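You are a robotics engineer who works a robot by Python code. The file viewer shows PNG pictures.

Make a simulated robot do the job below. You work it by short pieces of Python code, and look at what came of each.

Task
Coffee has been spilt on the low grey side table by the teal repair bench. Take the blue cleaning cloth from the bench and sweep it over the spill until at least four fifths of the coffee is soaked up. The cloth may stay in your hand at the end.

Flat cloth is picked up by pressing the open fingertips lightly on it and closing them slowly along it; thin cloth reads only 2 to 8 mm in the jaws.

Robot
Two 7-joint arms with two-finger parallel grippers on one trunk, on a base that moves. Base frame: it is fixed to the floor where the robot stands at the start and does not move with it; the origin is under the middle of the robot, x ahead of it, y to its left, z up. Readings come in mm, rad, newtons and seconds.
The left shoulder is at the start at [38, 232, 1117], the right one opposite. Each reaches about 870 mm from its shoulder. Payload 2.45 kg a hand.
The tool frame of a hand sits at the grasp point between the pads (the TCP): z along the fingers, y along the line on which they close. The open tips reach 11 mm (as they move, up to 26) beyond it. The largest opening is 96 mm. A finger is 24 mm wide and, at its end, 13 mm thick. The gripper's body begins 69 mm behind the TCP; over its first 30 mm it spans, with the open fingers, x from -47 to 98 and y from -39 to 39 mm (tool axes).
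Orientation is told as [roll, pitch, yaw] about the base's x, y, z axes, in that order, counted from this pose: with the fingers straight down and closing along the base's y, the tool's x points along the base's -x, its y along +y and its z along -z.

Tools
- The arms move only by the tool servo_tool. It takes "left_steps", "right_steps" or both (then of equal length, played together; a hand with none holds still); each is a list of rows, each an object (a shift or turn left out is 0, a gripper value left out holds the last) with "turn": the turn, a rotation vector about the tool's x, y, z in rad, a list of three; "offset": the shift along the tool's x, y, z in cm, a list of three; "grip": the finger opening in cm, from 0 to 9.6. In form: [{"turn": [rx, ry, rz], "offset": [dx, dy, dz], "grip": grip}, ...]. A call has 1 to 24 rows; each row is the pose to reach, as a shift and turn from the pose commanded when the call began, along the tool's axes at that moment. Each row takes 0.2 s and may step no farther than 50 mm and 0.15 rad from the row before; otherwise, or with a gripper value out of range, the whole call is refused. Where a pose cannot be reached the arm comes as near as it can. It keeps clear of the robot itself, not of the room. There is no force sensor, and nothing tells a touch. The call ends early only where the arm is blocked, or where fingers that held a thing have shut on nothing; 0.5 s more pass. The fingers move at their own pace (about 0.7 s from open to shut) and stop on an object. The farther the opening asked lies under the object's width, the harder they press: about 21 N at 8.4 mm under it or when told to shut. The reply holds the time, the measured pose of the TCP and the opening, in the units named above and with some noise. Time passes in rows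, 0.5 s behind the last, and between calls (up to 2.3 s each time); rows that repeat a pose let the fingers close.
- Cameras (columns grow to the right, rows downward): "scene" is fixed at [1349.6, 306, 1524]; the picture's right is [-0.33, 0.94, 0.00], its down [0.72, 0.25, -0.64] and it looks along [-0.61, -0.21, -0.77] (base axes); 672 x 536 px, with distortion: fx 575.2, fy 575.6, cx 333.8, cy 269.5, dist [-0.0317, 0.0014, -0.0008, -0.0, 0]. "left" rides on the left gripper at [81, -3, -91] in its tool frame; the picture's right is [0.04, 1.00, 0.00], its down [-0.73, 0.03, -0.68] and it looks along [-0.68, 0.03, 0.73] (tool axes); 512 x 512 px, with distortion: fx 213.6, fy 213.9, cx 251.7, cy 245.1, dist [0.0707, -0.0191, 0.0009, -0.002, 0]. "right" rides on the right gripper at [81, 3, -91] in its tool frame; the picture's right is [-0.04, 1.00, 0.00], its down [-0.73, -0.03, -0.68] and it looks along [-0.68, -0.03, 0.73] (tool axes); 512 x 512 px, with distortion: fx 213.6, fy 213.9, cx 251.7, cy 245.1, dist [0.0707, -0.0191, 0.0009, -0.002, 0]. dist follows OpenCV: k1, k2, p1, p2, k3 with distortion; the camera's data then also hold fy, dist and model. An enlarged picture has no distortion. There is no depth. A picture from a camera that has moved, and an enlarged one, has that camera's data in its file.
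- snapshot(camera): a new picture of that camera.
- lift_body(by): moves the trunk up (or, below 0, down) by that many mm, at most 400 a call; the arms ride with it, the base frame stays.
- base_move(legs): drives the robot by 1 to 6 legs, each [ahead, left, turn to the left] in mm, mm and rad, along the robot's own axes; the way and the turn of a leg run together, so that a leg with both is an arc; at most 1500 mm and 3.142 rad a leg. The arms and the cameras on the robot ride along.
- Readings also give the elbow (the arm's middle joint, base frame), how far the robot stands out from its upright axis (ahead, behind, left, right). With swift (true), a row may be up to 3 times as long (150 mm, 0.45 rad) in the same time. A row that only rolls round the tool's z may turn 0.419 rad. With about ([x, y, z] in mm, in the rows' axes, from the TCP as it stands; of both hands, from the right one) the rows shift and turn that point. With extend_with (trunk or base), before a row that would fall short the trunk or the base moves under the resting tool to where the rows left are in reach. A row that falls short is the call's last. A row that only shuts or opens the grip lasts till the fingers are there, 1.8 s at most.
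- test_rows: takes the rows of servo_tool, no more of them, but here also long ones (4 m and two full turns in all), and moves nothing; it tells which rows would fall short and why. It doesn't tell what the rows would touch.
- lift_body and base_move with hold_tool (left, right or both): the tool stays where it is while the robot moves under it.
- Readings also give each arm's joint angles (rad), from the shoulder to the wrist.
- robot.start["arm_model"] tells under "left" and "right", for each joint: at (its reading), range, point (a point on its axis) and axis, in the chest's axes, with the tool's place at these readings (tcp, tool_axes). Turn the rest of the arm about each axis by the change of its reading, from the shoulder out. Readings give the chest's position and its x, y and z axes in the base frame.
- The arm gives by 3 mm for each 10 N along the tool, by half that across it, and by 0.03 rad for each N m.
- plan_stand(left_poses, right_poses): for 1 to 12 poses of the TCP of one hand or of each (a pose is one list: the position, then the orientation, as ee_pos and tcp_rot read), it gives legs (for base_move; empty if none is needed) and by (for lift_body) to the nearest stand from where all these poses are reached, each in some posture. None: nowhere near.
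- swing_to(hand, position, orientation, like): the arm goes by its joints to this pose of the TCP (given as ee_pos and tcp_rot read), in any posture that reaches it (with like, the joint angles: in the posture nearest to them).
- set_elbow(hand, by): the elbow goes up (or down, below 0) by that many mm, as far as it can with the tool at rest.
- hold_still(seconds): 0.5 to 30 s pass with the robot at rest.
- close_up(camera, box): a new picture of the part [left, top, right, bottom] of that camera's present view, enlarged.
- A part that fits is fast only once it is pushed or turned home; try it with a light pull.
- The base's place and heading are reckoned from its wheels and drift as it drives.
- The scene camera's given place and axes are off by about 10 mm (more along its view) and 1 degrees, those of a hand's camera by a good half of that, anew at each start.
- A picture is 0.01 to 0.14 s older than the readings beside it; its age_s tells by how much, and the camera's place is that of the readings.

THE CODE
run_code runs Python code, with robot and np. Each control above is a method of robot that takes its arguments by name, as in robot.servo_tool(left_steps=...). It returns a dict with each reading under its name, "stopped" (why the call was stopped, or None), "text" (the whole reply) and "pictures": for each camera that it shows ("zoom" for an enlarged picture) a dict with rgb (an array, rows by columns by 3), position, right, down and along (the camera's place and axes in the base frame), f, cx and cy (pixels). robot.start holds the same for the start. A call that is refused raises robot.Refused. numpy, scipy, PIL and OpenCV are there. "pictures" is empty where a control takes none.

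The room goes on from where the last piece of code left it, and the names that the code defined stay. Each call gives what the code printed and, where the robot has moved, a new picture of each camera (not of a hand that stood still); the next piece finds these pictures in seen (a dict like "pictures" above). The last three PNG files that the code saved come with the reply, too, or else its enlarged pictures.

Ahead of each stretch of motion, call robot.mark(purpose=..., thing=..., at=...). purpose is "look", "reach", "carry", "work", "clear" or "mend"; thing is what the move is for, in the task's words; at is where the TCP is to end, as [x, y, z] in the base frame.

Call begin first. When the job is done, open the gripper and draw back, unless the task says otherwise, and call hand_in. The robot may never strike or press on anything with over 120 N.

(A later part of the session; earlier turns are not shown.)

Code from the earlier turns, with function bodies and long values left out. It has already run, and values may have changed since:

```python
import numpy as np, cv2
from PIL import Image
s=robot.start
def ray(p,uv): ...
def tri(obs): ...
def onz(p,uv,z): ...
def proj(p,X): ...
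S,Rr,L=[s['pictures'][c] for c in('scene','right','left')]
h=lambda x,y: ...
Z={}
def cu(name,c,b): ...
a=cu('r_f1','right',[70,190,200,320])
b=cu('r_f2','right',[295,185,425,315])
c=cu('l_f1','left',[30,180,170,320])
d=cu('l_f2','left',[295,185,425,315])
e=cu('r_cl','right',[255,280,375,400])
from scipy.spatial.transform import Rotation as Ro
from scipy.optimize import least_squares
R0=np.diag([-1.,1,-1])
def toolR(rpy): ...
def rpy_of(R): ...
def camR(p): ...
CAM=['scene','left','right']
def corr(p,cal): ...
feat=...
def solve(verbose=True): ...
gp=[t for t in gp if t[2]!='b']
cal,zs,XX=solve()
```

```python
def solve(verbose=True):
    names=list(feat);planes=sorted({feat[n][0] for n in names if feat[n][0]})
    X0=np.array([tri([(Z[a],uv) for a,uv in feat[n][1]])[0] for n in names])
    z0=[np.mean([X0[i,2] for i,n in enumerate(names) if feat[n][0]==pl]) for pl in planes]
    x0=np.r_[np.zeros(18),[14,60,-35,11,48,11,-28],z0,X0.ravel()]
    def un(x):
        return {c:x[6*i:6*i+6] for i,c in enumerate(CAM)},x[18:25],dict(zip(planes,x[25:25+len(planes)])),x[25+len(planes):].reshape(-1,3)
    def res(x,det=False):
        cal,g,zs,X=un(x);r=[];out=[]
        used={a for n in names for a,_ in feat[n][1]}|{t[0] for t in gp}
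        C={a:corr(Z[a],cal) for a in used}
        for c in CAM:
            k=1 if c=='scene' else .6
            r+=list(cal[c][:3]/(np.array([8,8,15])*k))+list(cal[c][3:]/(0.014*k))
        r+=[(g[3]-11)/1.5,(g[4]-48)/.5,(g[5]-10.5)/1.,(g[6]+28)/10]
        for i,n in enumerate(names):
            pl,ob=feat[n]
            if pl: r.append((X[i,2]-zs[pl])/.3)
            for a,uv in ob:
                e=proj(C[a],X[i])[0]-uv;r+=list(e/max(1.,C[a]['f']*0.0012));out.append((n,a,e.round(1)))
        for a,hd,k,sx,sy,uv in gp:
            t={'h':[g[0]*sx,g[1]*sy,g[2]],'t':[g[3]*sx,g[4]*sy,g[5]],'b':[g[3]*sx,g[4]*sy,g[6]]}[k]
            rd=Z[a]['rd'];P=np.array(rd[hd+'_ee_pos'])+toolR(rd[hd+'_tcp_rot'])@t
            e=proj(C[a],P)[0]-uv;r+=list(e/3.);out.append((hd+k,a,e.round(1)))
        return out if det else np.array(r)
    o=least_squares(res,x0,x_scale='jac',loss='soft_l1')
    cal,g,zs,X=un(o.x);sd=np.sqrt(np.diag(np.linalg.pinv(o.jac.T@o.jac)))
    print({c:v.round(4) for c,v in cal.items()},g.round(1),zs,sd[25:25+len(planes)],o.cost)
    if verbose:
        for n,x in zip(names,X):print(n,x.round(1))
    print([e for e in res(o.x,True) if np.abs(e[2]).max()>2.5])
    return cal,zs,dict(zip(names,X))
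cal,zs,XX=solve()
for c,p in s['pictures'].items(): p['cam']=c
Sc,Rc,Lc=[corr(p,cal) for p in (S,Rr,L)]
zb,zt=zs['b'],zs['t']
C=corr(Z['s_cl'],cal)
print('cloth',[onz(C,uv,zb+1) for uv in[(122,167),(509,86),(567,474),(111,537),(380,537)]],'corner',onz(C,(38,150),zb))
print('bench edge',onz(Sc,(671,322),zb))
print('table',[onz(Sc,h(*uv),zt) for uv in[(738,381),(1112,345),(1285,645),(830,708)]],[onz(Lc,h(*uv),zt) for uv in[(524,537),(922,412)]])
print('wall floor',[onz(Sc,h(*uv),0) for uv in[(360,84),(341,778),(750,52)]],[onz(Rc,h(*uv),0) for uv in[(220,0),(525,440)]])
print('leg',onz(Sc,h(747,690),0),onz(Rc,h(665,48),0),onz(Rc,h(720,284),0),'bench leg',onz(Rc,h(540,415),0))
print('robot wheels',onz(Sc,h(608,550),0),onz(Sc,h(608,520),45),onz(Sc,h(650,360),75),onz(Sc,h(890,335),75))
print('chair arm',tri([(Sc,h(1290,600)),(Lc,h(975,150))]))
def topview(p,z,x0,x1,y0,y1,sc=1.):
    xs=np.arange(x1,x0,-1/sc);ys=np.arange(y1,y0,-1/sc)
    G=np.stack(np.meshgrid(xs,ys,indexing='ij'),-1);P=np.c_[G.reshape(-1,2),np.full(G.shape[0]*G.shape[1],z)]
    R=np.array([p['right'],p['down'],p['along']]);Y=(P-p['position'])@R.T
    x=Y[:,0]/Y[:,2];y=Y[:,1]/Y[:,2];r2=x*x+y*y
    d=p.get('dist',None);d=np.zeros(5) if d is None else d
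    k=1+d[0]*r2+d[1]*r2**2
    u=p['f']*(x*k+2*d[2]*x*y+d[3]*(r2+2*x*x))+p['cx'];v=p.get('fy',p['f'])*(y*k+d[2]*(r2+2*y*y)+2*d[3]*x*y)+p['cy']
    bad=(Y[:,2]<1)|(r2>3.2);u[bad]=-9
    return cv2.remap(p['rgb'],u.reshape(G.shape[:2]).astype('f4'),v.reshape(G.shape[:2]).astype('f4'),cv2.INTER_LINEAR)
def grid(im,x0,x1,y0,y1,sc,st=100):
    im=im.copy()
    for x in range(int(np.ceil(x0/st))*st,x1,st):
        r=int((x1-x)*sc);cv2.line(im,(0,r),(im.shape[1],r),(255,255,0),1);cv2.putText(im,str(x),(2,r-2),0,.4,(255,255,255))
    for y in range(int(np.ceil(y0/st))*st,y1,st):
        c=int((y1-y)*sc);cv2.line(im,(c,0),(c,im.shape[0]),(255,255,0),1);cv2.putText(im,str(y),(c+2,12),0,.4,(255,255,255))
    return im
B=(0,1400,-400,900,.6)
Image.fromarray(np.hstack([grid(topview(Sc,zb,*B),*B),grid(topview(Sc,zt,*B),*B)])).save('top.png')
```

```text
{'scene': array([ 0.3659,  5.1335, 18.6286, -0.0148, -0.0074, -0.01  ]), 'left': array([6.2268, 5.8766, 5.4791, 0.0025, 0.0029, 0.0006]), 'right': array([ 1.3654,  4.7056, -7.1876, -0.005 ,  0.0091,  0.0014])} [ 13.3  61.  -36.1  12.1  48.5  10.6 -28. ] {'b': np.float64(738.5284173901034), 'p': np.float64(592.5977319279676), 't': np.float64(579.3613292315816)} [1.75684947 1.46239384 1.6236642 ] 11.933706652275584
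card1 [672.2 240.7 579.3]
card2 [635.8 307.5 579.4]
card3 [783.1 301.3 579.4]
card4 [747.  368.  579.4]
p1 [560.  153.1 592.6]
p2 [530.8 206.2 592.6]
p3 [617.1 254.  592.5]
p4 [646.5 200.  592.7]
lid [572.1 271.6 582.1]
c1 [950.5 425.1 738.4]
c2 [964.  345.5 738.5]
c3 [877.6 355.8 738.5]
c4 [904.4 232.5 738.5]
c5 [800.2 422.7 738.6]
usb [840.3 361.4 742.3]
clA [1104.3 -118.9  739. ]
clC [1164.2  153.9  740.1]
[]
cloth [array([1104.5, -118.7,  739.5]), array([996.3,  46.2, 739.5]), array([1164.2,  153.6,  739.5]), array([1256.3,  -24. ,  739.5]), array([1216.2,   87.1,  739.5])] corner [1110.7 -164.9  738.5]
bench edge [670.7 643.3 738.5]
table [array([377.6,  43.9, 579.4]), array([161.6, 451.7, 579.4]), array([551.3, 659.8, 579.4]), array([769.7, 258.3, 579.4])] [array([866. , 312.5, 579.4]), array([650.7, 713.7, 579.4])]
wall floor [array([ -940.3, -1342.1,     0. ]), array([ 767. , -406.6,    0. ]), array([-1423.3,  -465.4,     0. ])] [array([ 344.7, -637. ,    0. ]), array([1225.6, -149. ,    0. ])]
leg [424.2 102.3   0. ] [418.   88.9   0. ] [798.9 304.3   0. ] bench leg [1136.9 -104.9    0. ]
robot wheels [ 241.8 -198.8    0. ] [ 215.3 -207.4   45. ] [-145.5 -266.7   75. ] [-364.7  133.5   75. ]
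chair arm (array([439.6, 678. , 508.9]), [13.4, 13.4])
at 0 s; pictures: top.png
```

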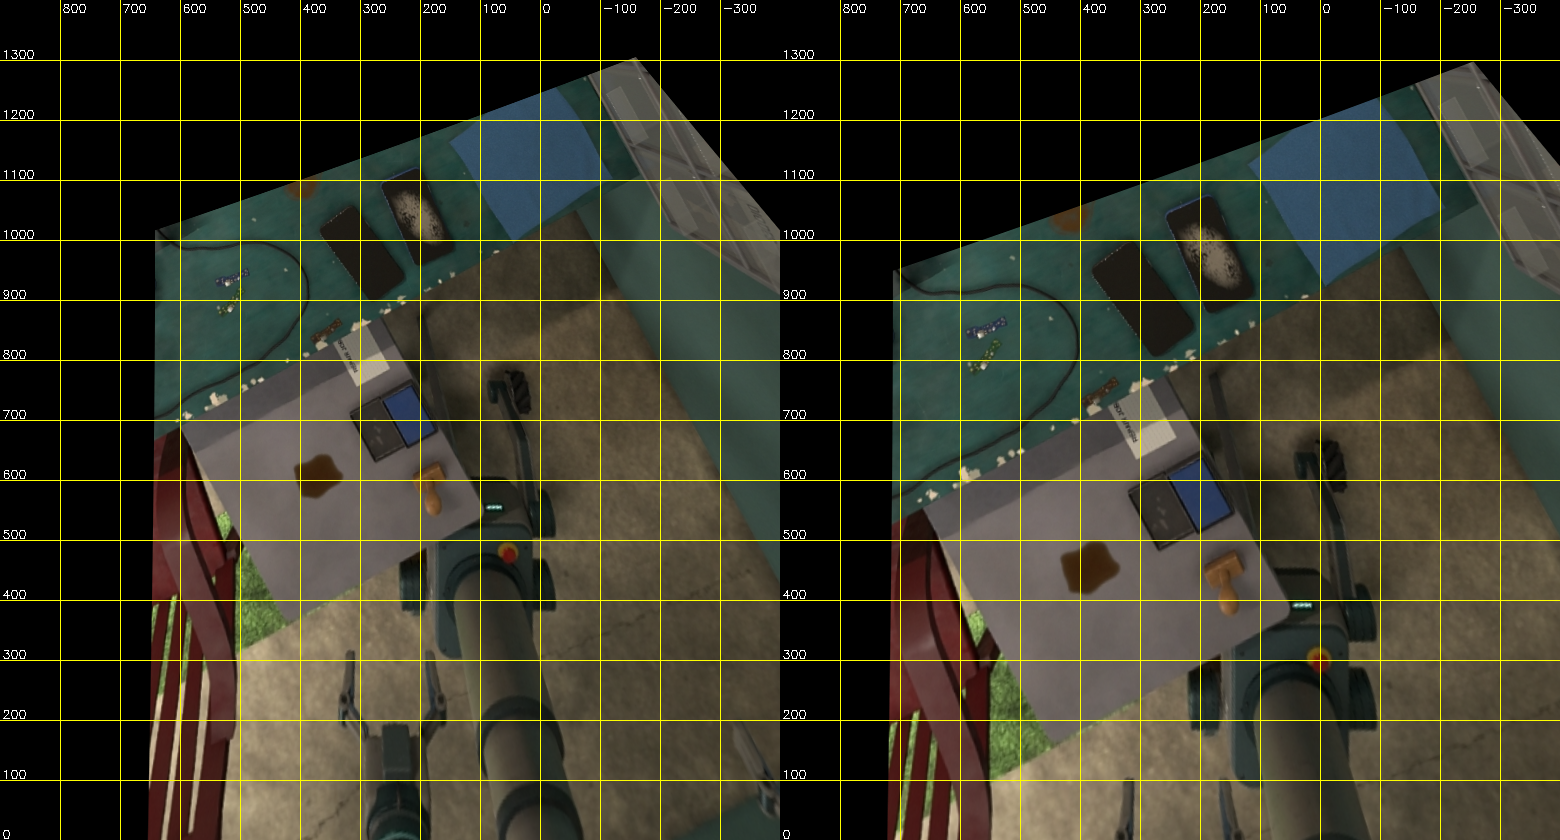

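```python
th=np.radians(28.7);U=np.array([np.cos(th),np.sin(th),0]);V=np.array([-np.sin(th),np.cos(th),0]);EZ=np.array([0,0,1.])
def room(P): P=np.array(P,float);return np.array([P@U,P@V,P[2]]).round(1)
def base(u,v,z): return u*U+v*V+z*EZ
for hand in('left','right'):
  for pitch in(0,-.4,-.7):
    for yaw in(0,):
      try:
        r=robot.plan_stand(**{hand+'_poses':[[1120,35,750,0,pitch,yaw]]});print(hand,pitch,yaw,r['text'])
      except Exception as e: print(hand,pitch,e)
for hand in('left','right'):
    print(robot.plan_stand(**{hand+'_poses':[[455,385,605,0,0,0.5]]})['text'])
cu('s_base','scene',[270,110,490,286]);cu('s_cab','scene',[0,180,200,536])
```

```text
left 0 0 legs: [[675.0, 0.0, 0.0]]
by: 0.0
left -0.4 0 legs: [[450.0, -150.0, 0.0]]
by: -100.0
left -0.7 0 legs: [[375.0, -150.0, 0.0]]
by: -200.0
right 0 0 legs: [[675.0, 0.0, 0.0]]
by: 0.0
right -0.4 0 legs: [[675.0, 0.0, 0.0]]
by: 0.0
right -0.7 0 legs: [[675.0, 0.0, 0.0]]
by: 0.0
legs: []
by: -100.0
legs: [[75.0, 225.0, 0.0], [0.0, 0.0, 0.262]]
by: -100.0
at 0 s; pictures: scene, 028_zoom.png, 029_zoom.png
```

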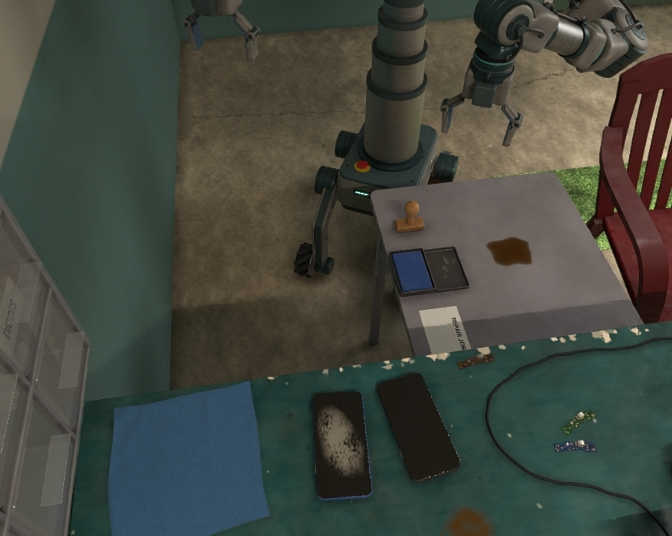

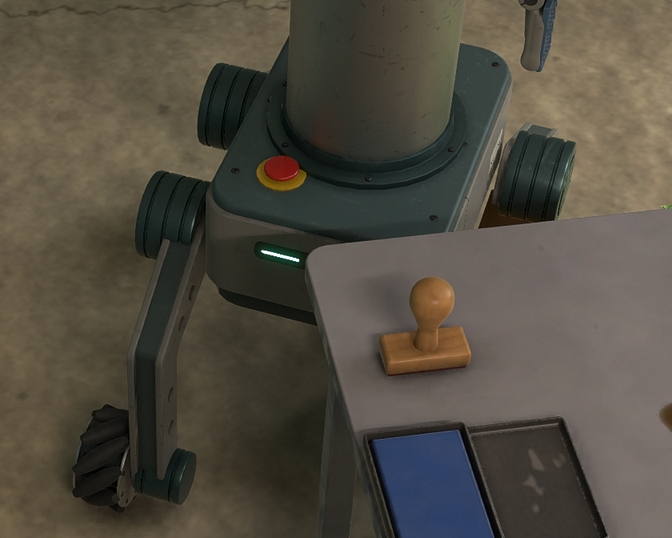

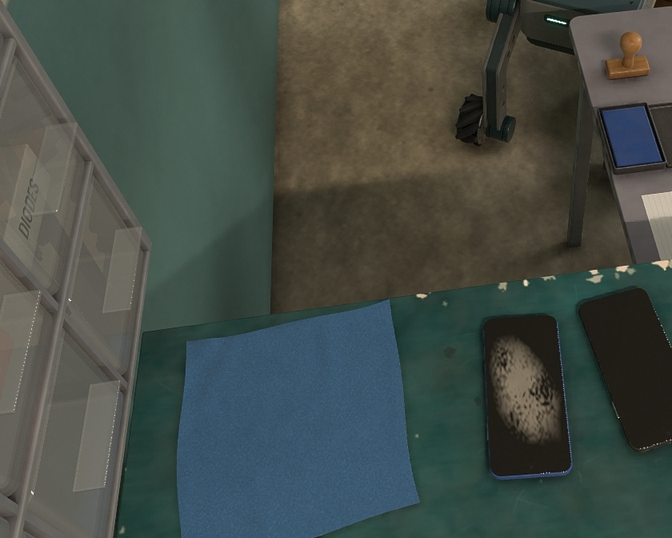

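```python
cu('s_hip','scene',[395,115,507,205]);cu('s_chair','scene',[520,0,672,330])
im=cv2.resize(S['rgb'],None,fx=2,fy=2,interpolation=cv2.INTER_CUBIC)
im=np.clip(im.astype(float)*1.5,0,255).astype('u1')
def draw(im,p,P,col,k=2,closed=True):
    q=((proj(p,np.array(P,float))+.5)*k-.5).round().astype(np.int32);cv2.polylines(im,[q],closed,col,1)
for sx in(-1,1):
    for sy in(-1,1):
        draw(im,Sc,[[sx*220+65*np.cos(a),sy*207,65+65*np.sin(a)] for a in np.linspace(0,6.28,20)],(255,255,0))
draw(im,Sc,[[0,0,z] for z in(0,1100)],(255,0,0))
for z in range(0,1100,100): draw(im,Sc,[[0,-10,z],[0,10,z]],(255,0,0))
Image.fromarray(im).save('ov.png')
Image.fromarray(np.clip(Z['s_hip']['rgb']*1.8,0,255).astype('u1')).save('hip.png');Image.fromarray(np.clip(Z['s_chair']['rgb']*1.5,0,255).astype('u1')).save('chair.png')
def onv(p,uv,v):
    o,d=ray(p,uv);return room(o+d*(v-o@V)/(d@V))
for v in(330,380,430,480):print(v,[onv(Sc,h(*uv),v) for uv in[(1243,150),(1210,258),(1180,465),(1285,590)]])
print([room(onz(Sc,h(*uv),0)) for uv in[(870,362),(975,355),(1198,332),(1215,497)]])
for v in(-540,-560,-590,-620):print(v,[onv(Sc,h(*uv),v) for uv in[(181,688),(155,870),(108,565),(0,395)]])
```

```text
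330 [array([426.3, 330. , 886.5]), array([445.6, 330. , 772.1]), array([541.8, 330. , 558.9]), array([751.4, 330. , 600.7])]
380 [array([363. , 380. , 842.7]), array([383.6, 380. , 720.3]), array([486.6, 380. , 492. ]), array([711. , 380. , 536.7])]
430 [array([299.7, 430. , 798.9]), array([321.7, 430. , 668.4]), array([431.5, 430. , 425.1]), array([670.6, 430. , 472.8])]
480 [array([236.4, 480. , 755.1]), array([259.7, 480. , 616.6]), array([376.3, 480. , 358.2]), array([630.3, 480. , 408.8])]
[array([-267.8,  267.1,    0. ]), array([-256.4,  475.6,    0. ]), array([-255.2,  941.5,    0. ]), array([162.7, 776. ,   0. ])]
-540 [array([1040.3, -540. , 1096. ]), array([1122.6, -540. , 1099.2]), array([1038.8, -540. , 1177.9]), array([1041.3, -540. , 1265.2])]
-560 [array([1005.4, -560. , 1045.3]), array([1097.8, -560. , 1048.9]), array([1003.7, -560. , 1137.3]), array([1006.5, -560. , 1235.4])]
-590 [array([ 953.1, -590. ,  969.3]), array([1060.7, -590. ,  973.5]), array([ 951.1, -590. , 1076.4]), array([ 954.4, -590. , 1190.7])]
-620 [array([ 900.7, -620. ,  893.3]), array([1023.6, -620. ,  898.1]), array([ 898.5, -620. , 1015.6]), array([ 902.2, -620. , 1146.1])]
at 0 s; pictures: ov.png, hip.png, chair.png
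```

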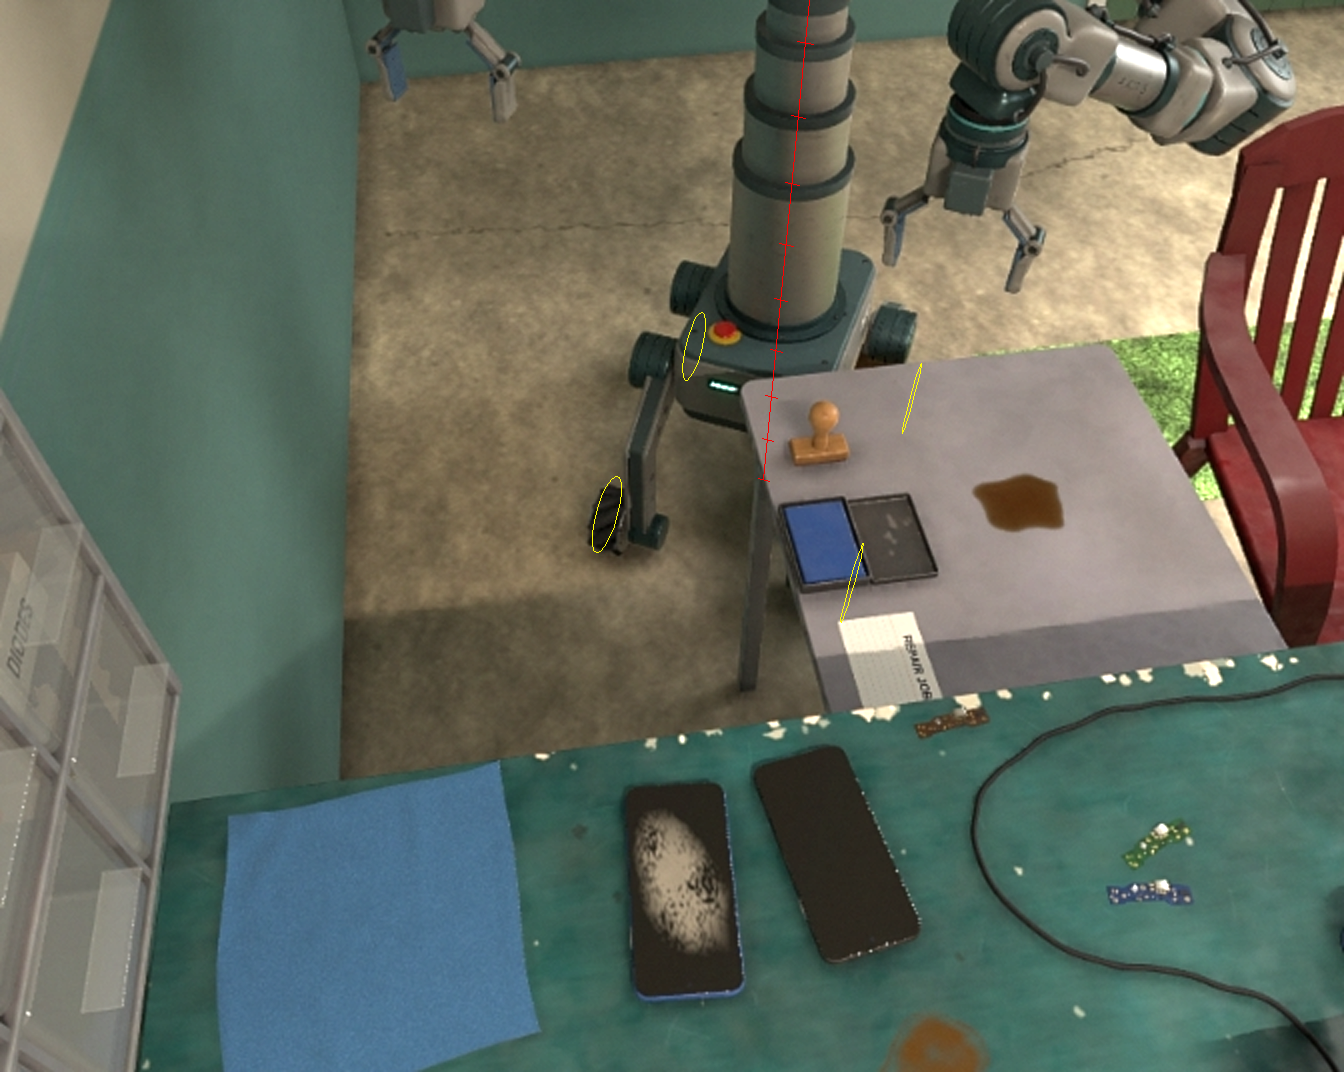

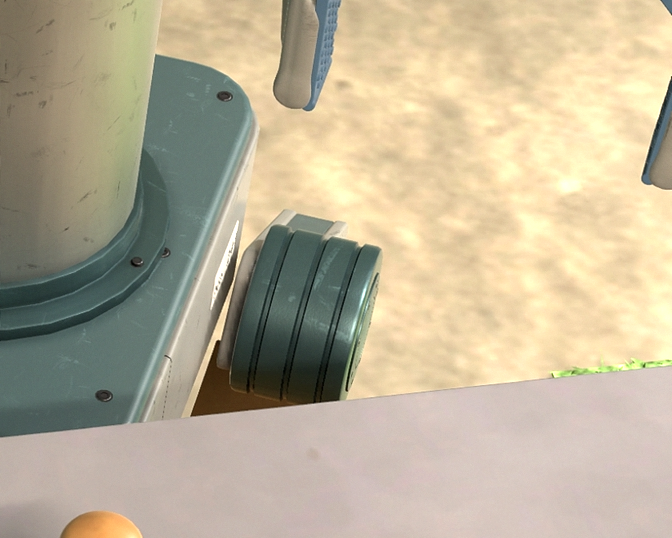

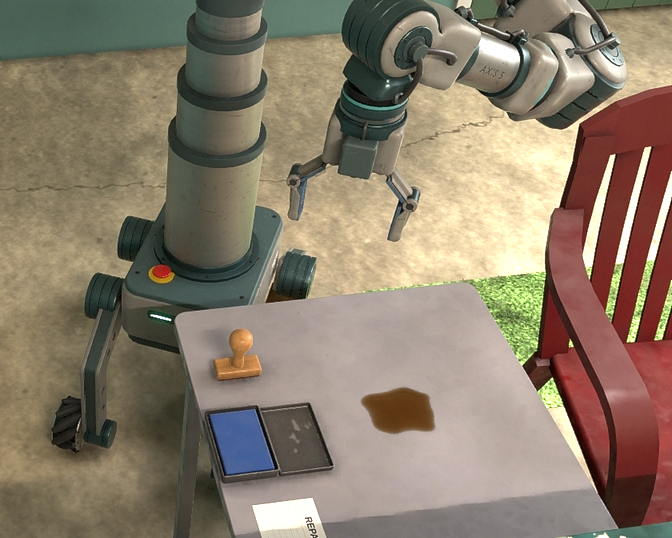

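```python
def Rz(a): return Ro.from_euler('z',a).as_matrix()
goal=base(230,-275,0);TH=th+np.radians(52)
Vm=np.array([[np.sin(TH),-(1-np.cos(TH))],[1-np.cos(TH),np.sin(TH)]])/TH
leg=np.linalg.solve(Vm,goal[:2]);print('leg',leg,TH,goal)
body={'rrw':(-291,-240,0),'frw':(291,-240,0),'relb':(320,-414,0),'lelb':(256,449,0),'rh':(520,-198,0),'lh':(488,261,0),'rsh':(38,-232,0)}
for t in np.linspace(.001,1,7):
    a=TH*t;p=np.r_[np.array([[np.sin(a),-(1-np.cos(a))],[1-np.cos(a),np.sin(a)]])/TH@leg,0]
    print(round(t,2),{k:tuple(int(x) for x in room(p+Rz(a)@v)[:2]) for k,v in body.items()},'leg',(Rz(-a)@(base(405,-108,0)-p)).round()[:2],'corner',(Rz(-a)@(base(352,-143,0)-p)).round()[:2])
def rows_from(p0,R0_,poses,grips=None):
    out=[]
    for i,(p,R) in enumerate(poses):
        d={'offset':(R0_.T@(np.array(p)-p0)/10).tolist(),'turn':Ro.from_matrix(R0_.T@R).as_rotvec().tolist()}
        if grips is not None and grips[i] is not None: d['grip']=float(grips[i])/10
        out.append(d)
    return out
def Ry_(deg): return toolR([0,0,th+np.radians(deg)])
loc=lambda P,R:(Rz(-TH)@(P-goal),Rz(-TH)@R)
ps=[loc(base(900,-350,900),Ry_(20)),loc(base(995,-515,800),Ry_(0)),loc(base(995,-515,750),Ry_(0)),loc(base(940,-440,920),Ry_(10)),loc(base(600,119,860),Ry_(70)),loc(base(584,119,605),Ry_(70)),loc(base(700,160,605),Ry_(70))]
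print(robot.test_rows(right_steps=rows_from(np.array(s['right_ee_pos']),toolR(s['right_tcp_rot']),ps))['text'])
# finger linkage
def ontool(pic,hand,uv,x):
    C=corr(Z[pic],cal);o,d=ray(C,uv);R=toolR(s[hand+'_tcp_rot']);o=R.T@(o-s[hand+'_ee_pos']);d=R.T@d;return (o+d*(x-o[0])/d[0]).round(1)
print([ontool('r_cl','right',uv,13.3) for uv in[(277,246),(277,213),(342,243),(510,0),(240,259),(312,259)]])
print([ontool('s_l','left',uv,-13.3) for uv in[(133,280),(535,363),(250,213),(470,255)]])
```

```text
leg [ 184.6166339  -343.47488792] 1.408480706359424 [ 333.80507945 -130.76379061    0.        ]
0.0 {'rrw': (-370, -71), 'frw': (140, -350), 'relb': (82, -517), 'lelb': (439, 271), 'rh': (361, -423), 'lh': (553, -5), 'rsh': (-77, -222)} leg [407. 100.] corner [377.  43.]
0.17 {'rrw': (-336, -220), 'frw': (225, -372), 'relb': (207, -548), 'lelb': (371, 301), 'rh': (457, -392), 'lh': (546, 59), 'rsh': (-16, -298)} leg [395.  62.] corner [353.  15.]
0.33 {'rrw': (-269, -356), 'frw': (312, -374), 'relb': (336, -549), 'lelb': (298, 315), 'rh': (542, -339), 'lh': (524, 120), 'rsh': (60, -358)} leg [375.  29.] corner [323.  -7.]
0.5 {'rrw': (-171, -473), 'frw': (398, -356), 'relb': (461, -520), 'lelb': (224, 311), 'rh': (613, -268), 'lh': (489, 174), 'rsh': (148, -399)} leg [348.   1.] corner [289. -22.]
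0.67 {'rrw': (-49, -565), 'frw': (477, -318), 'relb': (577, -463), 'lelb': (152, 290), 'rh': (666, -182), 'lh': (442, 219), 'rsh': (244, -418)} leg [315. -19.] corner [252. -28.]
0.83 {'rrw': (90, -625), 'frw': (545, -262), 'relb': (676, -380), 'lelb': (88, 254), 'rh': (697, -87), 'lh': (386, 251), 'rsh': (342, -414)} leg [278. -32.] corner [215. -26.]
1.0 {'rrw': (240, -652), 'frw': (598, -193), 'relb': (753, -277), 'lelb': (33, 203), 'rh': (706, 12), 'lh': (324, 270), 'rsh': (436, -387)} leg [239. -35.] corner [179. -15.]
right hand would fall short: row 7 (row 7: the arm is stretched; short by 24.0 mm and 0.0 rad; the last pose is in reach with the trunk moved by -100.0 mm; with extend_with the robot looks for a place from which the rows are in reach)
[array([ 13.3,  24.3, -68.2]), array([ 13.3,  24.9, -65.6]), array([ 13.3,  29.2, -68.1]), array([ 13.3,  50.8, -45.9]), array([ 13.3,  21.3, -69.1]), array([ 13.3,  26.6, -69.2])]
[array([-13.3, -61.2, -36.3]), array([-13.3,  60.8, -36.4]), array([-13.3, -30.5, -67.1]), array([-13.3,  34.3, -67.9])]
at 0 s; pictures: scene
```

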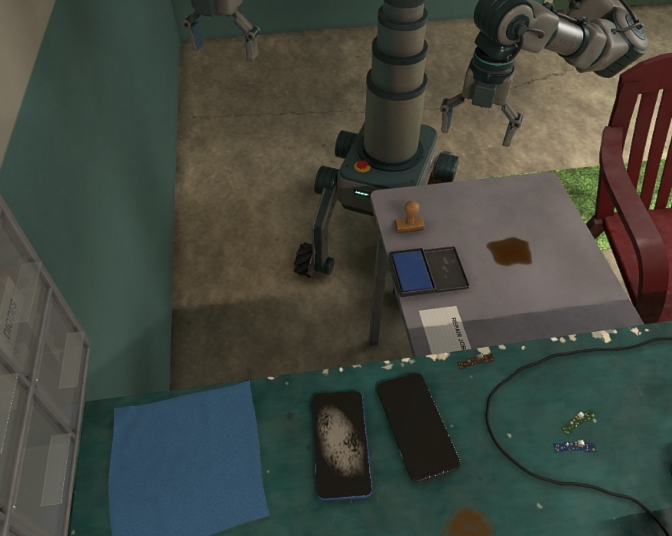

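```python
GR=base(997,-517,0)
robot.mark(purpose='reach',thing='blue cleaning cloth',at=[float(GR[0]),float(GR[1]),758.])
r=robot.base_move(legs=[[float(leg[0]),float(leg[1]),float(TH)]]);print(r['text'])
```

```text
time: 5.4
left_ee_pos: [464.5, 298.1, 885.9]
left_tcp_rot: [0.0, 0.003, 0.162]
left_width: 96.0
left_joint angles: [0.991, 0.745, -0.714, 1.848, 1.169, -2.014, 0.801]
left_elbow: [210.8, 449.4, 970.1]
right_ee_pos: [568.8, -149.8, 969.5]
right_tcp_rot: [0.0, 0.003, 0.162]
right_width: 96.0
right_joint angles: [1.367, 0.635, -0.967, 1.703, 1.37, -2.014, 0.951]
right_elbow: [409.0, -396.4, 1048.3]
trunk travel left (down, up): [-286.0, 281.0]
robot x, y, heading: [22.4, -37.1, 0.161]
stands out: [573.0, 310.0, 532.0, 498.0]
chest position: [47.6, -33.6, 1118.0]
chest axes: [[0.9827, 0.1602, -0.0933], [-0.1608, 0.987, 0.0009], [0.0922, 0.0141, 0.9956]]
stopped in leg 1: the robot was blocked; the commanded pose is now the measured one
at 5 s; pictures: scene, right, left
```

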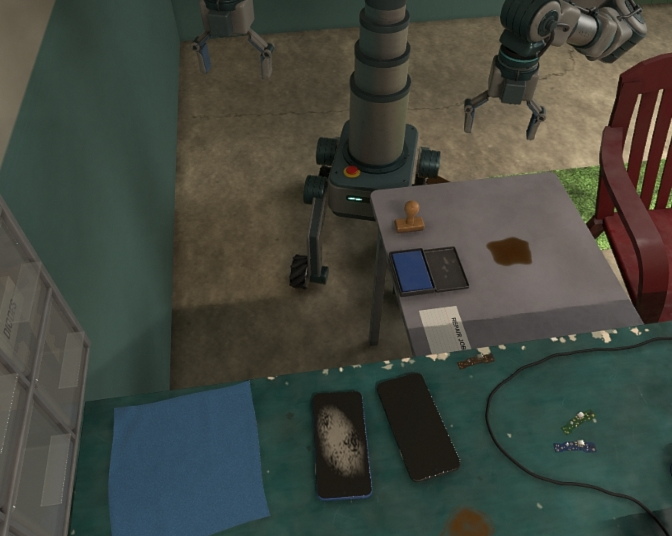

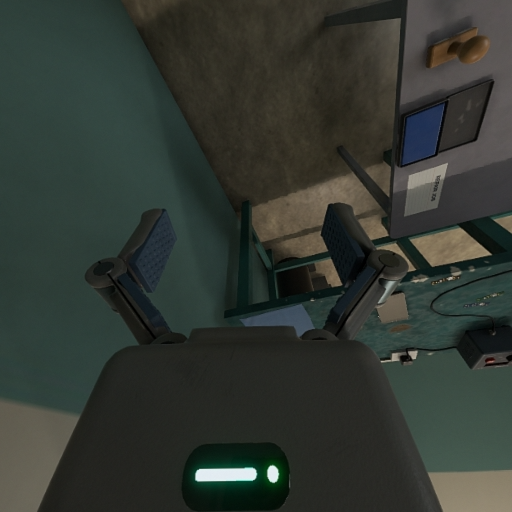

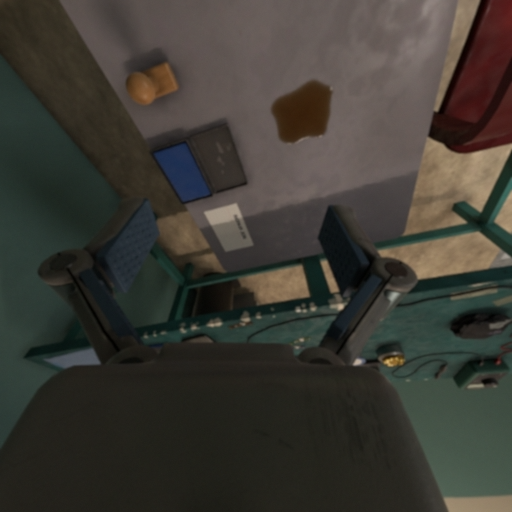

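```python
r1=r
def cu(name,c,b):
    q=robot.close_up(camera=c,box=b);p=q['pictures']['zoom'];p['cam']=c;p['rd']=r
    Z[name]=p;return p
a=cu('s_hip2','scene',[395,115,507,205]);b=cu('s_base2','scene',[270,110,490,286])
Image.fromarray(np.clip(np.hstack([Z['s_hip']['rgb'],a['rgb']])*2.2,0,255).astype('u1')).save('hip.png')
Image.fromarray(np.clip(np.hstack([Z['s_base']['rgb'],b['rgb']])*1.8,0,255).astype('u1')).save('base.png')
d=np.abs(cv2.GaussianBlur(seen['scene']['rgb'],(3,3),0).astype(int)-cv2.GaussianBlur(S['rgb'],(3,3),0))
Image.fromarray(np.clip(d*5,0,255).astype('u1')).save('diff.png')
```

```text
at 5 s; pictures: hip.png, base.png, diff.png
```

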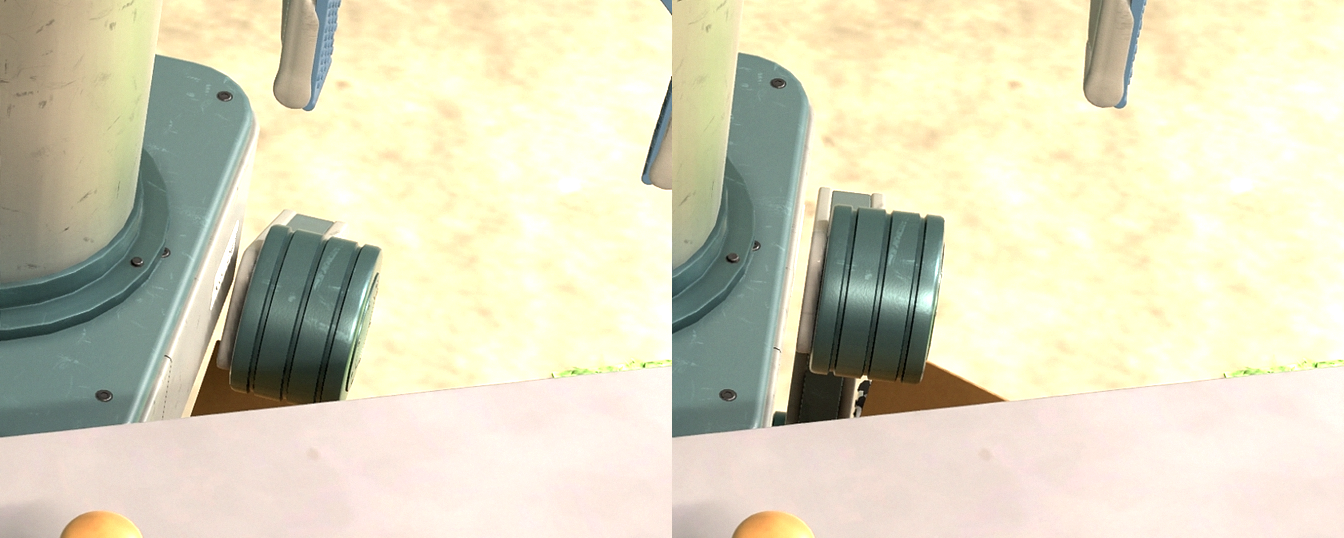

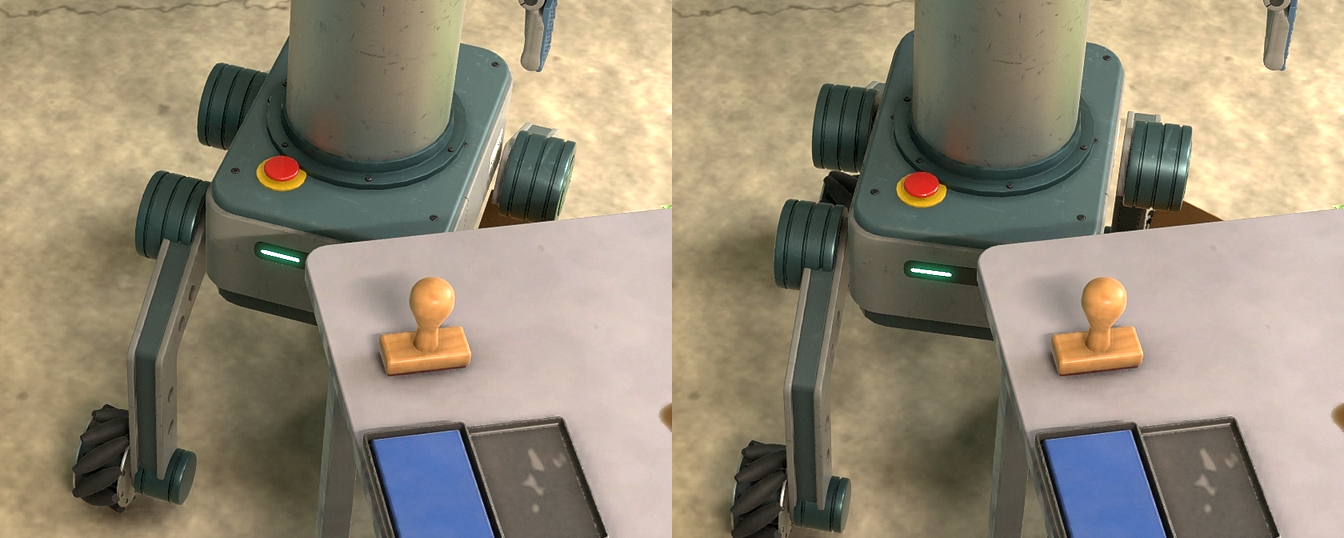

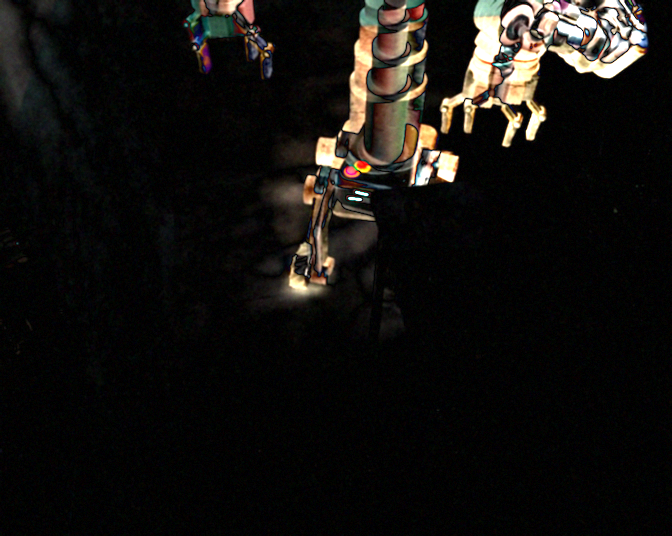

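```python
C=corr(Z['s_hip2'],cal)
for z in(0,30,60,100,150,200):print(z,[onz(C,uv,z)[:2] for uv in[(218,340),(255,361),(334,400),(200,381),(192,410)]])
C2=corr(Z['s_base2'],cal)
def rob(P,rd): x,y,a=rd['robot x, y, heading'];return (Rz(-a)@(np.array(P)-[x,y,0])).round()
print('rr wheel top',rob(onz(C2,(168,172),110),r1),'rl',rob(onz(C,(190,400),100),r1),'fr',rob(onz(C2,(88,490),65),r1))
print('body',[rob(onz(C2,uv,390),r1) for uv in[(183,205),(425,245),(450,55),(235,35)]])
print('hips',[rob(onz(C2,uv,330),r1) for uv in[(105,240),(143,125),(519,170)]])
a=cu('s_br','scene',[410,160,460,200]);b=cu('l_ch','left',[362,0,512,170]);c=cu('s_ch','scene',[560,180,672,330])
Image.fromarray(np.clip(a['rgb']*3.,0,255).astype('u1')).save('a.png')
Image.fromarray(np.clip(b['rgb']*2.,0,255).astype('u1')).save('b.png')
Image.fromarray(np.clip(c['rgb']*2.,0,255).astype('u1')).save('c.png')
```

```text
0 [array([-409.4,   81.3]), array([-397.5,  109.1]), array([-378. ,  166.1]), array([-366.2,   79.8]), array([-337.3,   81.6])]
30 [array([-374.6,   85.7]), array([-362.9,  113. ]), array([-343.7,  168.9]), array([-332.2,   84.3]), array([-303.9,   86.1])]
60 [array([-339.7,   90.2]), array([-328.2,  116.8]), array([-309.5,  171.6]), array([-298.2,   88.7]), array([-270.4,   90.5])]
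100 [array([-293.2,   96.1]), array([-282.,  122.]), array([-263.8,  175.3]), array([-252.8,   94.7]), array([-225.8,   96.4])]
150 [array([-235.1,  103.5]), array([-224.3,  128.5]), array([-206.7,  179.8]), array([-196.2,  102.1]), array([-170.1,  103.7])]
200 [array([-176.9,  110.8]), array([-166.6,  134.9]), array([-149.7,  184.4]), array([-139.5,  109.5]), array([-114.4,  111.1])]
rr wheel top [-238. -205.  110.] rl [-232.  170.  100.] fr [ 227. -201.   65.]
body [array([ 126., -116.,  390.]), array([138., 115., 390.]), array([-151.,  111.,  390.]), array([-143., -112.,  390.])]
hips [array([ 124., -194.,  330.]), array([ -55., -193.,  330.]), array([-56., 197., 330.])]
at 5 s; pictures: a.png, b.png, c.png
```

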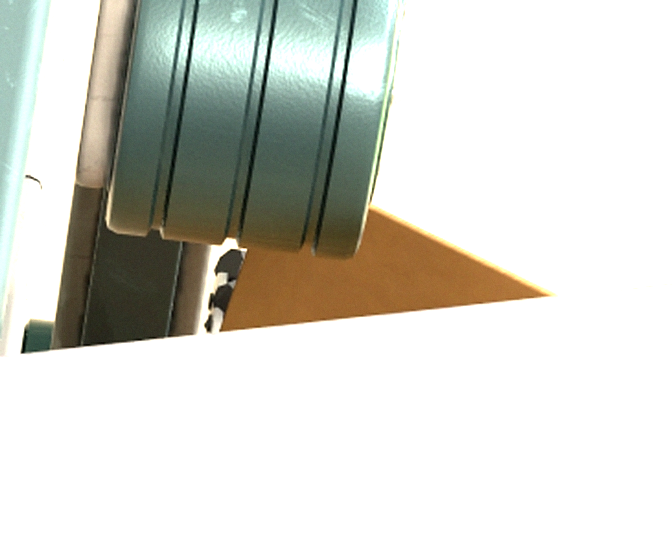

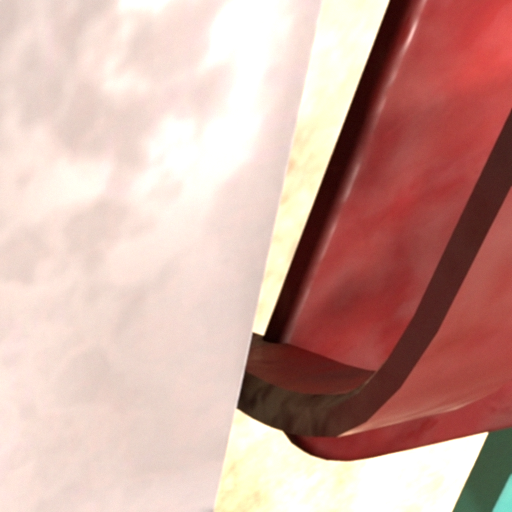

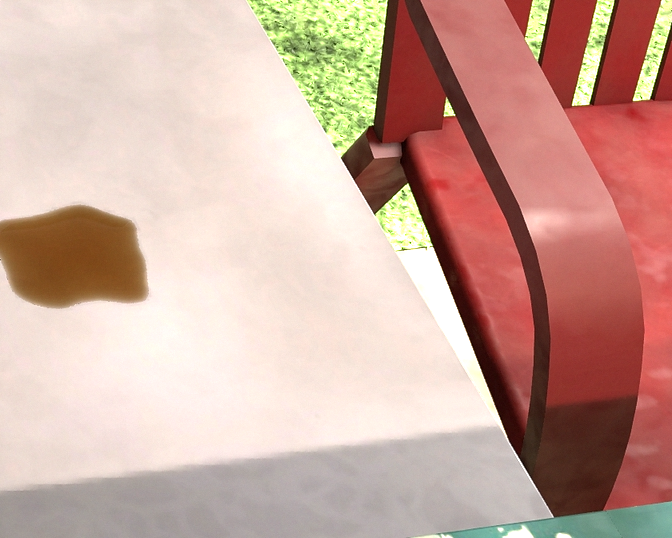

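```python
from scipy.spatial.transform import Slerp
from scipy.interpolate import CubicSpline
def pose(hand,rd=None):
    rd=rd or r;return np.array(rd[hand+'_ee_pos']),toolR(rd[hand+'_tcp_rot'])
def ease(n):
    t=np.arange(1,n+1)/n;return t-np.sin(2*np.pi*t)/(2*np.pi)*.6
def line(p0,Ra,p1,Rb,n):
    sl=Slerp([0,1],Ro.from_matrix([Ra,Rb]));return [(p0+(p1-p0)*t,sl(min(t,1)).as_matrix()) for t in ease(n)]
x,y,a=r['robot x, y, heading']
p0,Ra=pose('left');p1=np.array([x,y,0])+Rz(a)@[332,275,923];Rb=toolR([0,np.radians(35),a])
rows=rows_from(p0,Ra,line(p0,Ra,p1,Rb,8))
t=robot.test_rows(left_steps=rows)['text'];print(t)
if 'short' not in t or 'no row' in t.lower():
    robot.mark(purpose='look',thing='what blocks the base, by the side table',at=p1.tolist())
    r=robot.servo_tool(left_steps=rows);print(r['text'])
```

```text
every row is in reach
time: 8.3
left_ee_pos: [304.2, 288.1, 924.3]
left_tcp_rot: [-0.002, 0.612, 0.155]
left_width: 96.0
left_joint angles: [1.356, 1.033, -1.258, 2.004, 1.984, -2.009, 1.087]
left_elbow: [169.6, 503.7, 1065.8]
right_ee_pos: [568.0, -148.8, 971.3]
right_tcp_rot: [-0.002, 0.003, 0.162]
right_width: 96.0
right_joint angles: [1.367, 0.635, -0.969, 1.703, 1.37, -2.014, 0.949]
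right_elbow: [405.5, -394.6, 1051.3]
left joints allow a turn about the tool's z of: [4.014, -1.92]
trunk travel left (down, up): [-286.0, 281.0]
robot x, y, heading: [22.2, -36.8, 0.161]
stands out: [572.0, 309.0, 587.0, 496.0]
chest position: [47.5, -33.1, 1118.6]
chest axes: [[0.9827, 0.1604, -0.0922], [-0.1611, 0.9869, -0.0007], [0.0909, 0.0155, 0.9957]]
at 8 s; pictures: scene, left
```

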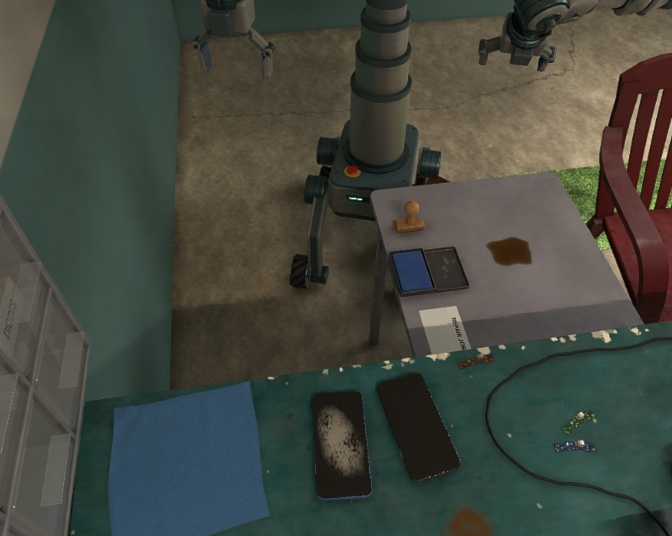

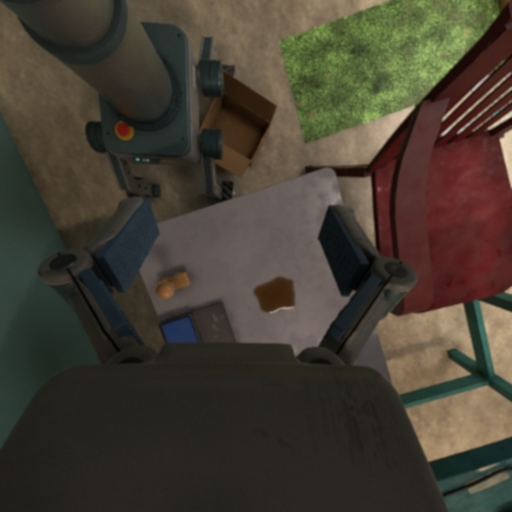

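```python
r2=r
a=cu('l_box','left',[150,50,300,210]);b=cu('l_box2','left',[190,45,270,125]);c=cu('l_box3','left',[185,130,265,210]);d=cu('l_base','left',[70,10,290,230])
br=lambda im,k=2.:np.clip(im*k,0,255).astype('u1')
Image.fromarray(cv2.resize(br(a['rgb']),None,fx=2,fy=2,interpolation=cv2.INTER_CUBIC)).save('a.png')
Image.fromarray(br(np.hstack([b['rgb'],c['rgb']]))).save('b.png')
Image.fromarray(cv2.resize(br(d['rgb']),None,fx=2,fy=2,interpolation=cv2.INTER_CUBIC)).save('c.png')
```

```text
at 8 s; pictures: a.png, b.png, c.png
```

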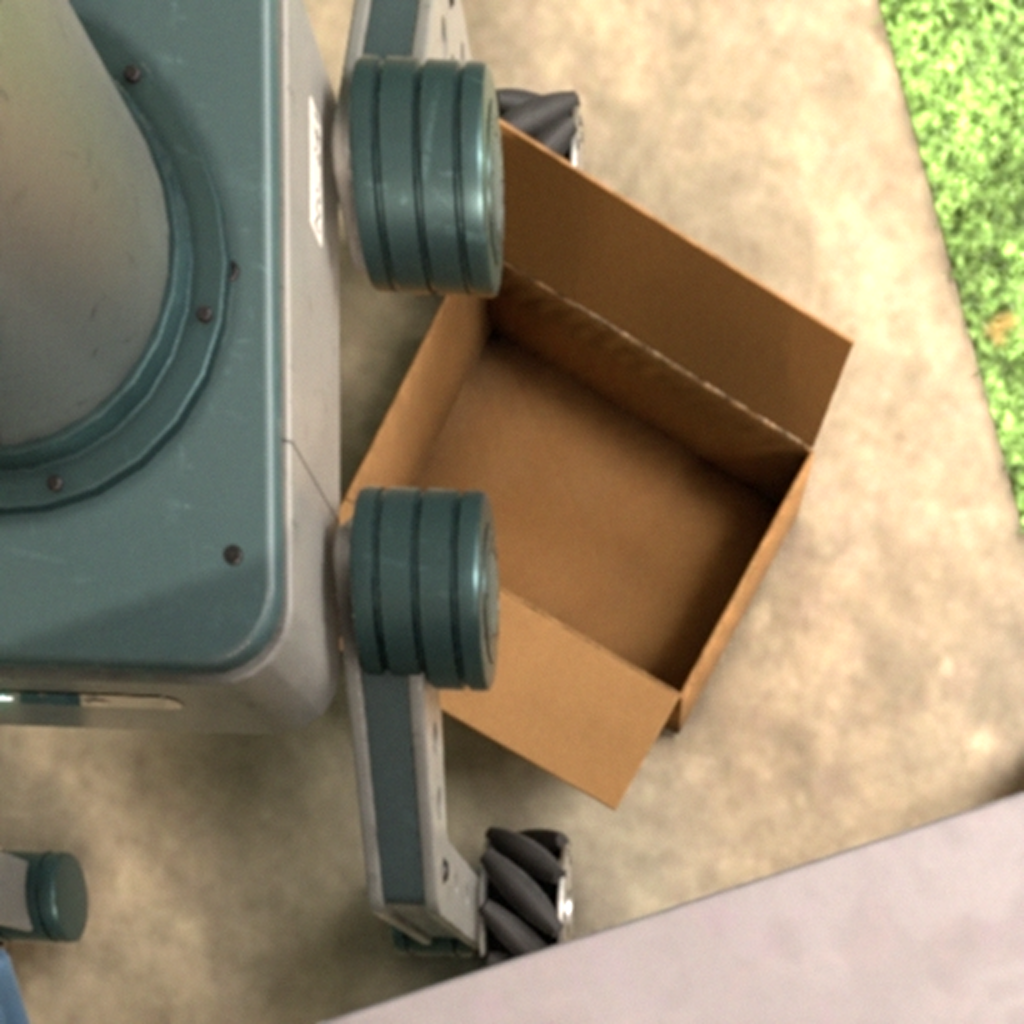

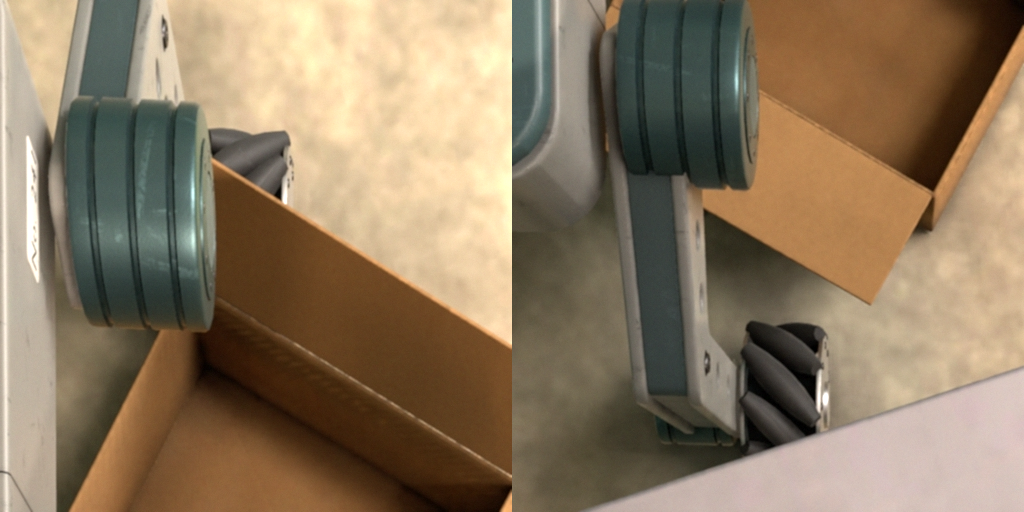

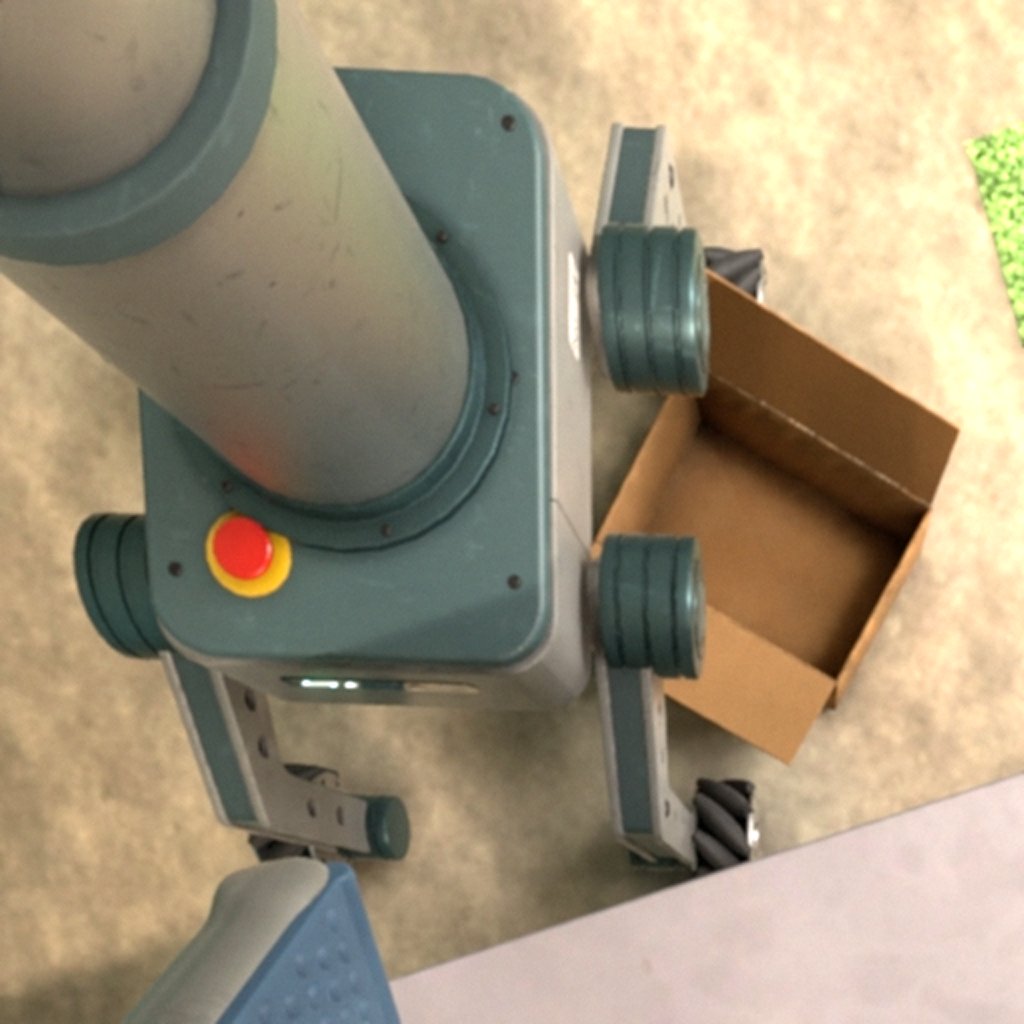

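```python
CB=corr(Z['l_box'],cal);C=corr(Z['s_hip2'],cal)
# top edge of rear flap: intersect left rays with plane of scene line
o,d1=ray(C,(218,340));_,d2=ray(C,(334,400));n=np.cross(d1,d2)
for uv in[(503,121),(853,343)]:
    o2,d=ray(CB,h(*uv));P=o2+d*((o-o2)@n)/(d@n);print('flap top',P.round(),rob(P,r2))
o2,e1=ray(CB,h(503,121));_,e2=ray(CB,h(853,343));n2=np.cross(e1,e2);P=o+d1*((o2-o)@n2)/(d1@n2);print('flap inner corner',P.round(),rob(P,r2))
print('floor',[(onz(CB,h(*uv),3),rob(onz(CB,h(*uv),3),r2)) for uv in[(494,337),(790,510),(677,732)]])
for z in(80,100,120,140,160): print(z,[rob(onz(CB,h(*uv),z),r2)[:2] for uv in[(812,449),(680,692),(503,262),(340,505),(615,808),(441,709),(341,650)]])
print('wheels',[rob(onz(CB,h(*uv),z),r2) for uv,z in[((565,908),62),((487,828),62),((570,832),62),((578,92),115)]])
CD=corr(Z['l_base'],cal);C2=corr(Z['s_base2'],cal)
for nm,a,b in[('scrFL',(514,582),(409,217)),('scrRL',(508,123),(434,58)),('scrFR',(175,568),(202,191)),('knee',(617,124),(457,112)),('knee2',(665,127),(487,115)),('kneeF',(262,822),(155,382)),('motorF',(400,828),(173,505))]:
    P,e=tri([(CD,h(*a)),(C2,b)]);print(nm,rob(P,r2),e)
P,e=tri([(CB,h(492,185)),(C,(265,303))]);print('hip',rob(P,r2),e)
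L2=corr(dict(seen['left'],cam='left'),cal)
print('chair',[ (room(t[0]),t[1]) for t in [tri([(L2,a),(Sc,b)]) for a,b in[((422,101),(605,128)),((371,170),(596,219))]]])
```

```text
flap top [-190.  117.  186.] [-185.  186.  186.]
flap top [-124.  327.  175.] [-86. 383. 175.]
flap inner corner [-192.  109.  187.] [-188.  178.  187.]
floor [(array([-162. ,   96.9,    3. ]), array([-160.,  161.,    3.])), (array([-94.5, 314. ,   3. ]), array([-59., 365.,   3.])), (array([ 64.3, 266.1,   3. ]), array([ 90., 292.,   3.]))]
80 [array([-68., 371.]), array([ 82., 293.]), array([-168.,  175.]), array([-22.,  75.]), array([156., 253.]), array([ 99., 140.]), array([65., 76.])]
100 [array([-59., 369.]), array([ 87., 292.]), array([-158.,  177.]), array([-15.,  80.]), array([160., 253.]), array([103., 143.]), array([70., 80.])]
120 [array([-51., 367.]), array([ 92., 292.]), array([-148.,  180.]), array([-8., 84.]), array([163., 254.]), array([108., 146.]), array([76., 84.])]
140 [array([-43., 366.]), array([ 97., 292.]), array([-137.,  182.]), array([-1., 88.]), array([166., 255.]), array([113., 149.]), array([81., 89.])]
160 [array([-35., 364.]), array([102., 292.]), array([-127.,  184.]), array([ 6., 92.]), array([170., 255.]), array([117., 151.]), array([86., 93.])]
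wheels [array([219., 221.,  62.]), array([169., 168.,  62.]), array([170., 223.,  62.]), array([-244.,  222.,  115.])]
scrFL [113.  97. 398.] [1.0, 1.0]
scrRL [-129.   96.  400.] [1.1, 1.1]
scrFR [ 112. -100.  397.] [1.4, 1.4]
knee [-236.  128.  251.] [1.3, 1.3]
knee2 [-234.  161.  253.] [1.2, 1.2]
kneeF [ 243. -122.  266.] [0.0, 0.0]
motorF [ 221. -109.   52.] [1.6, 1.6]
hip [-88. 195. 302.] [0.9, 0.9]
chair [(array([310.7, 438.9, 661.5]), [0.3, 0.3]), (array([381.3, 479.3, 417.3]), [4.9, 4.9])]
at 8 s; pictures: none, as the robot has not moved
```

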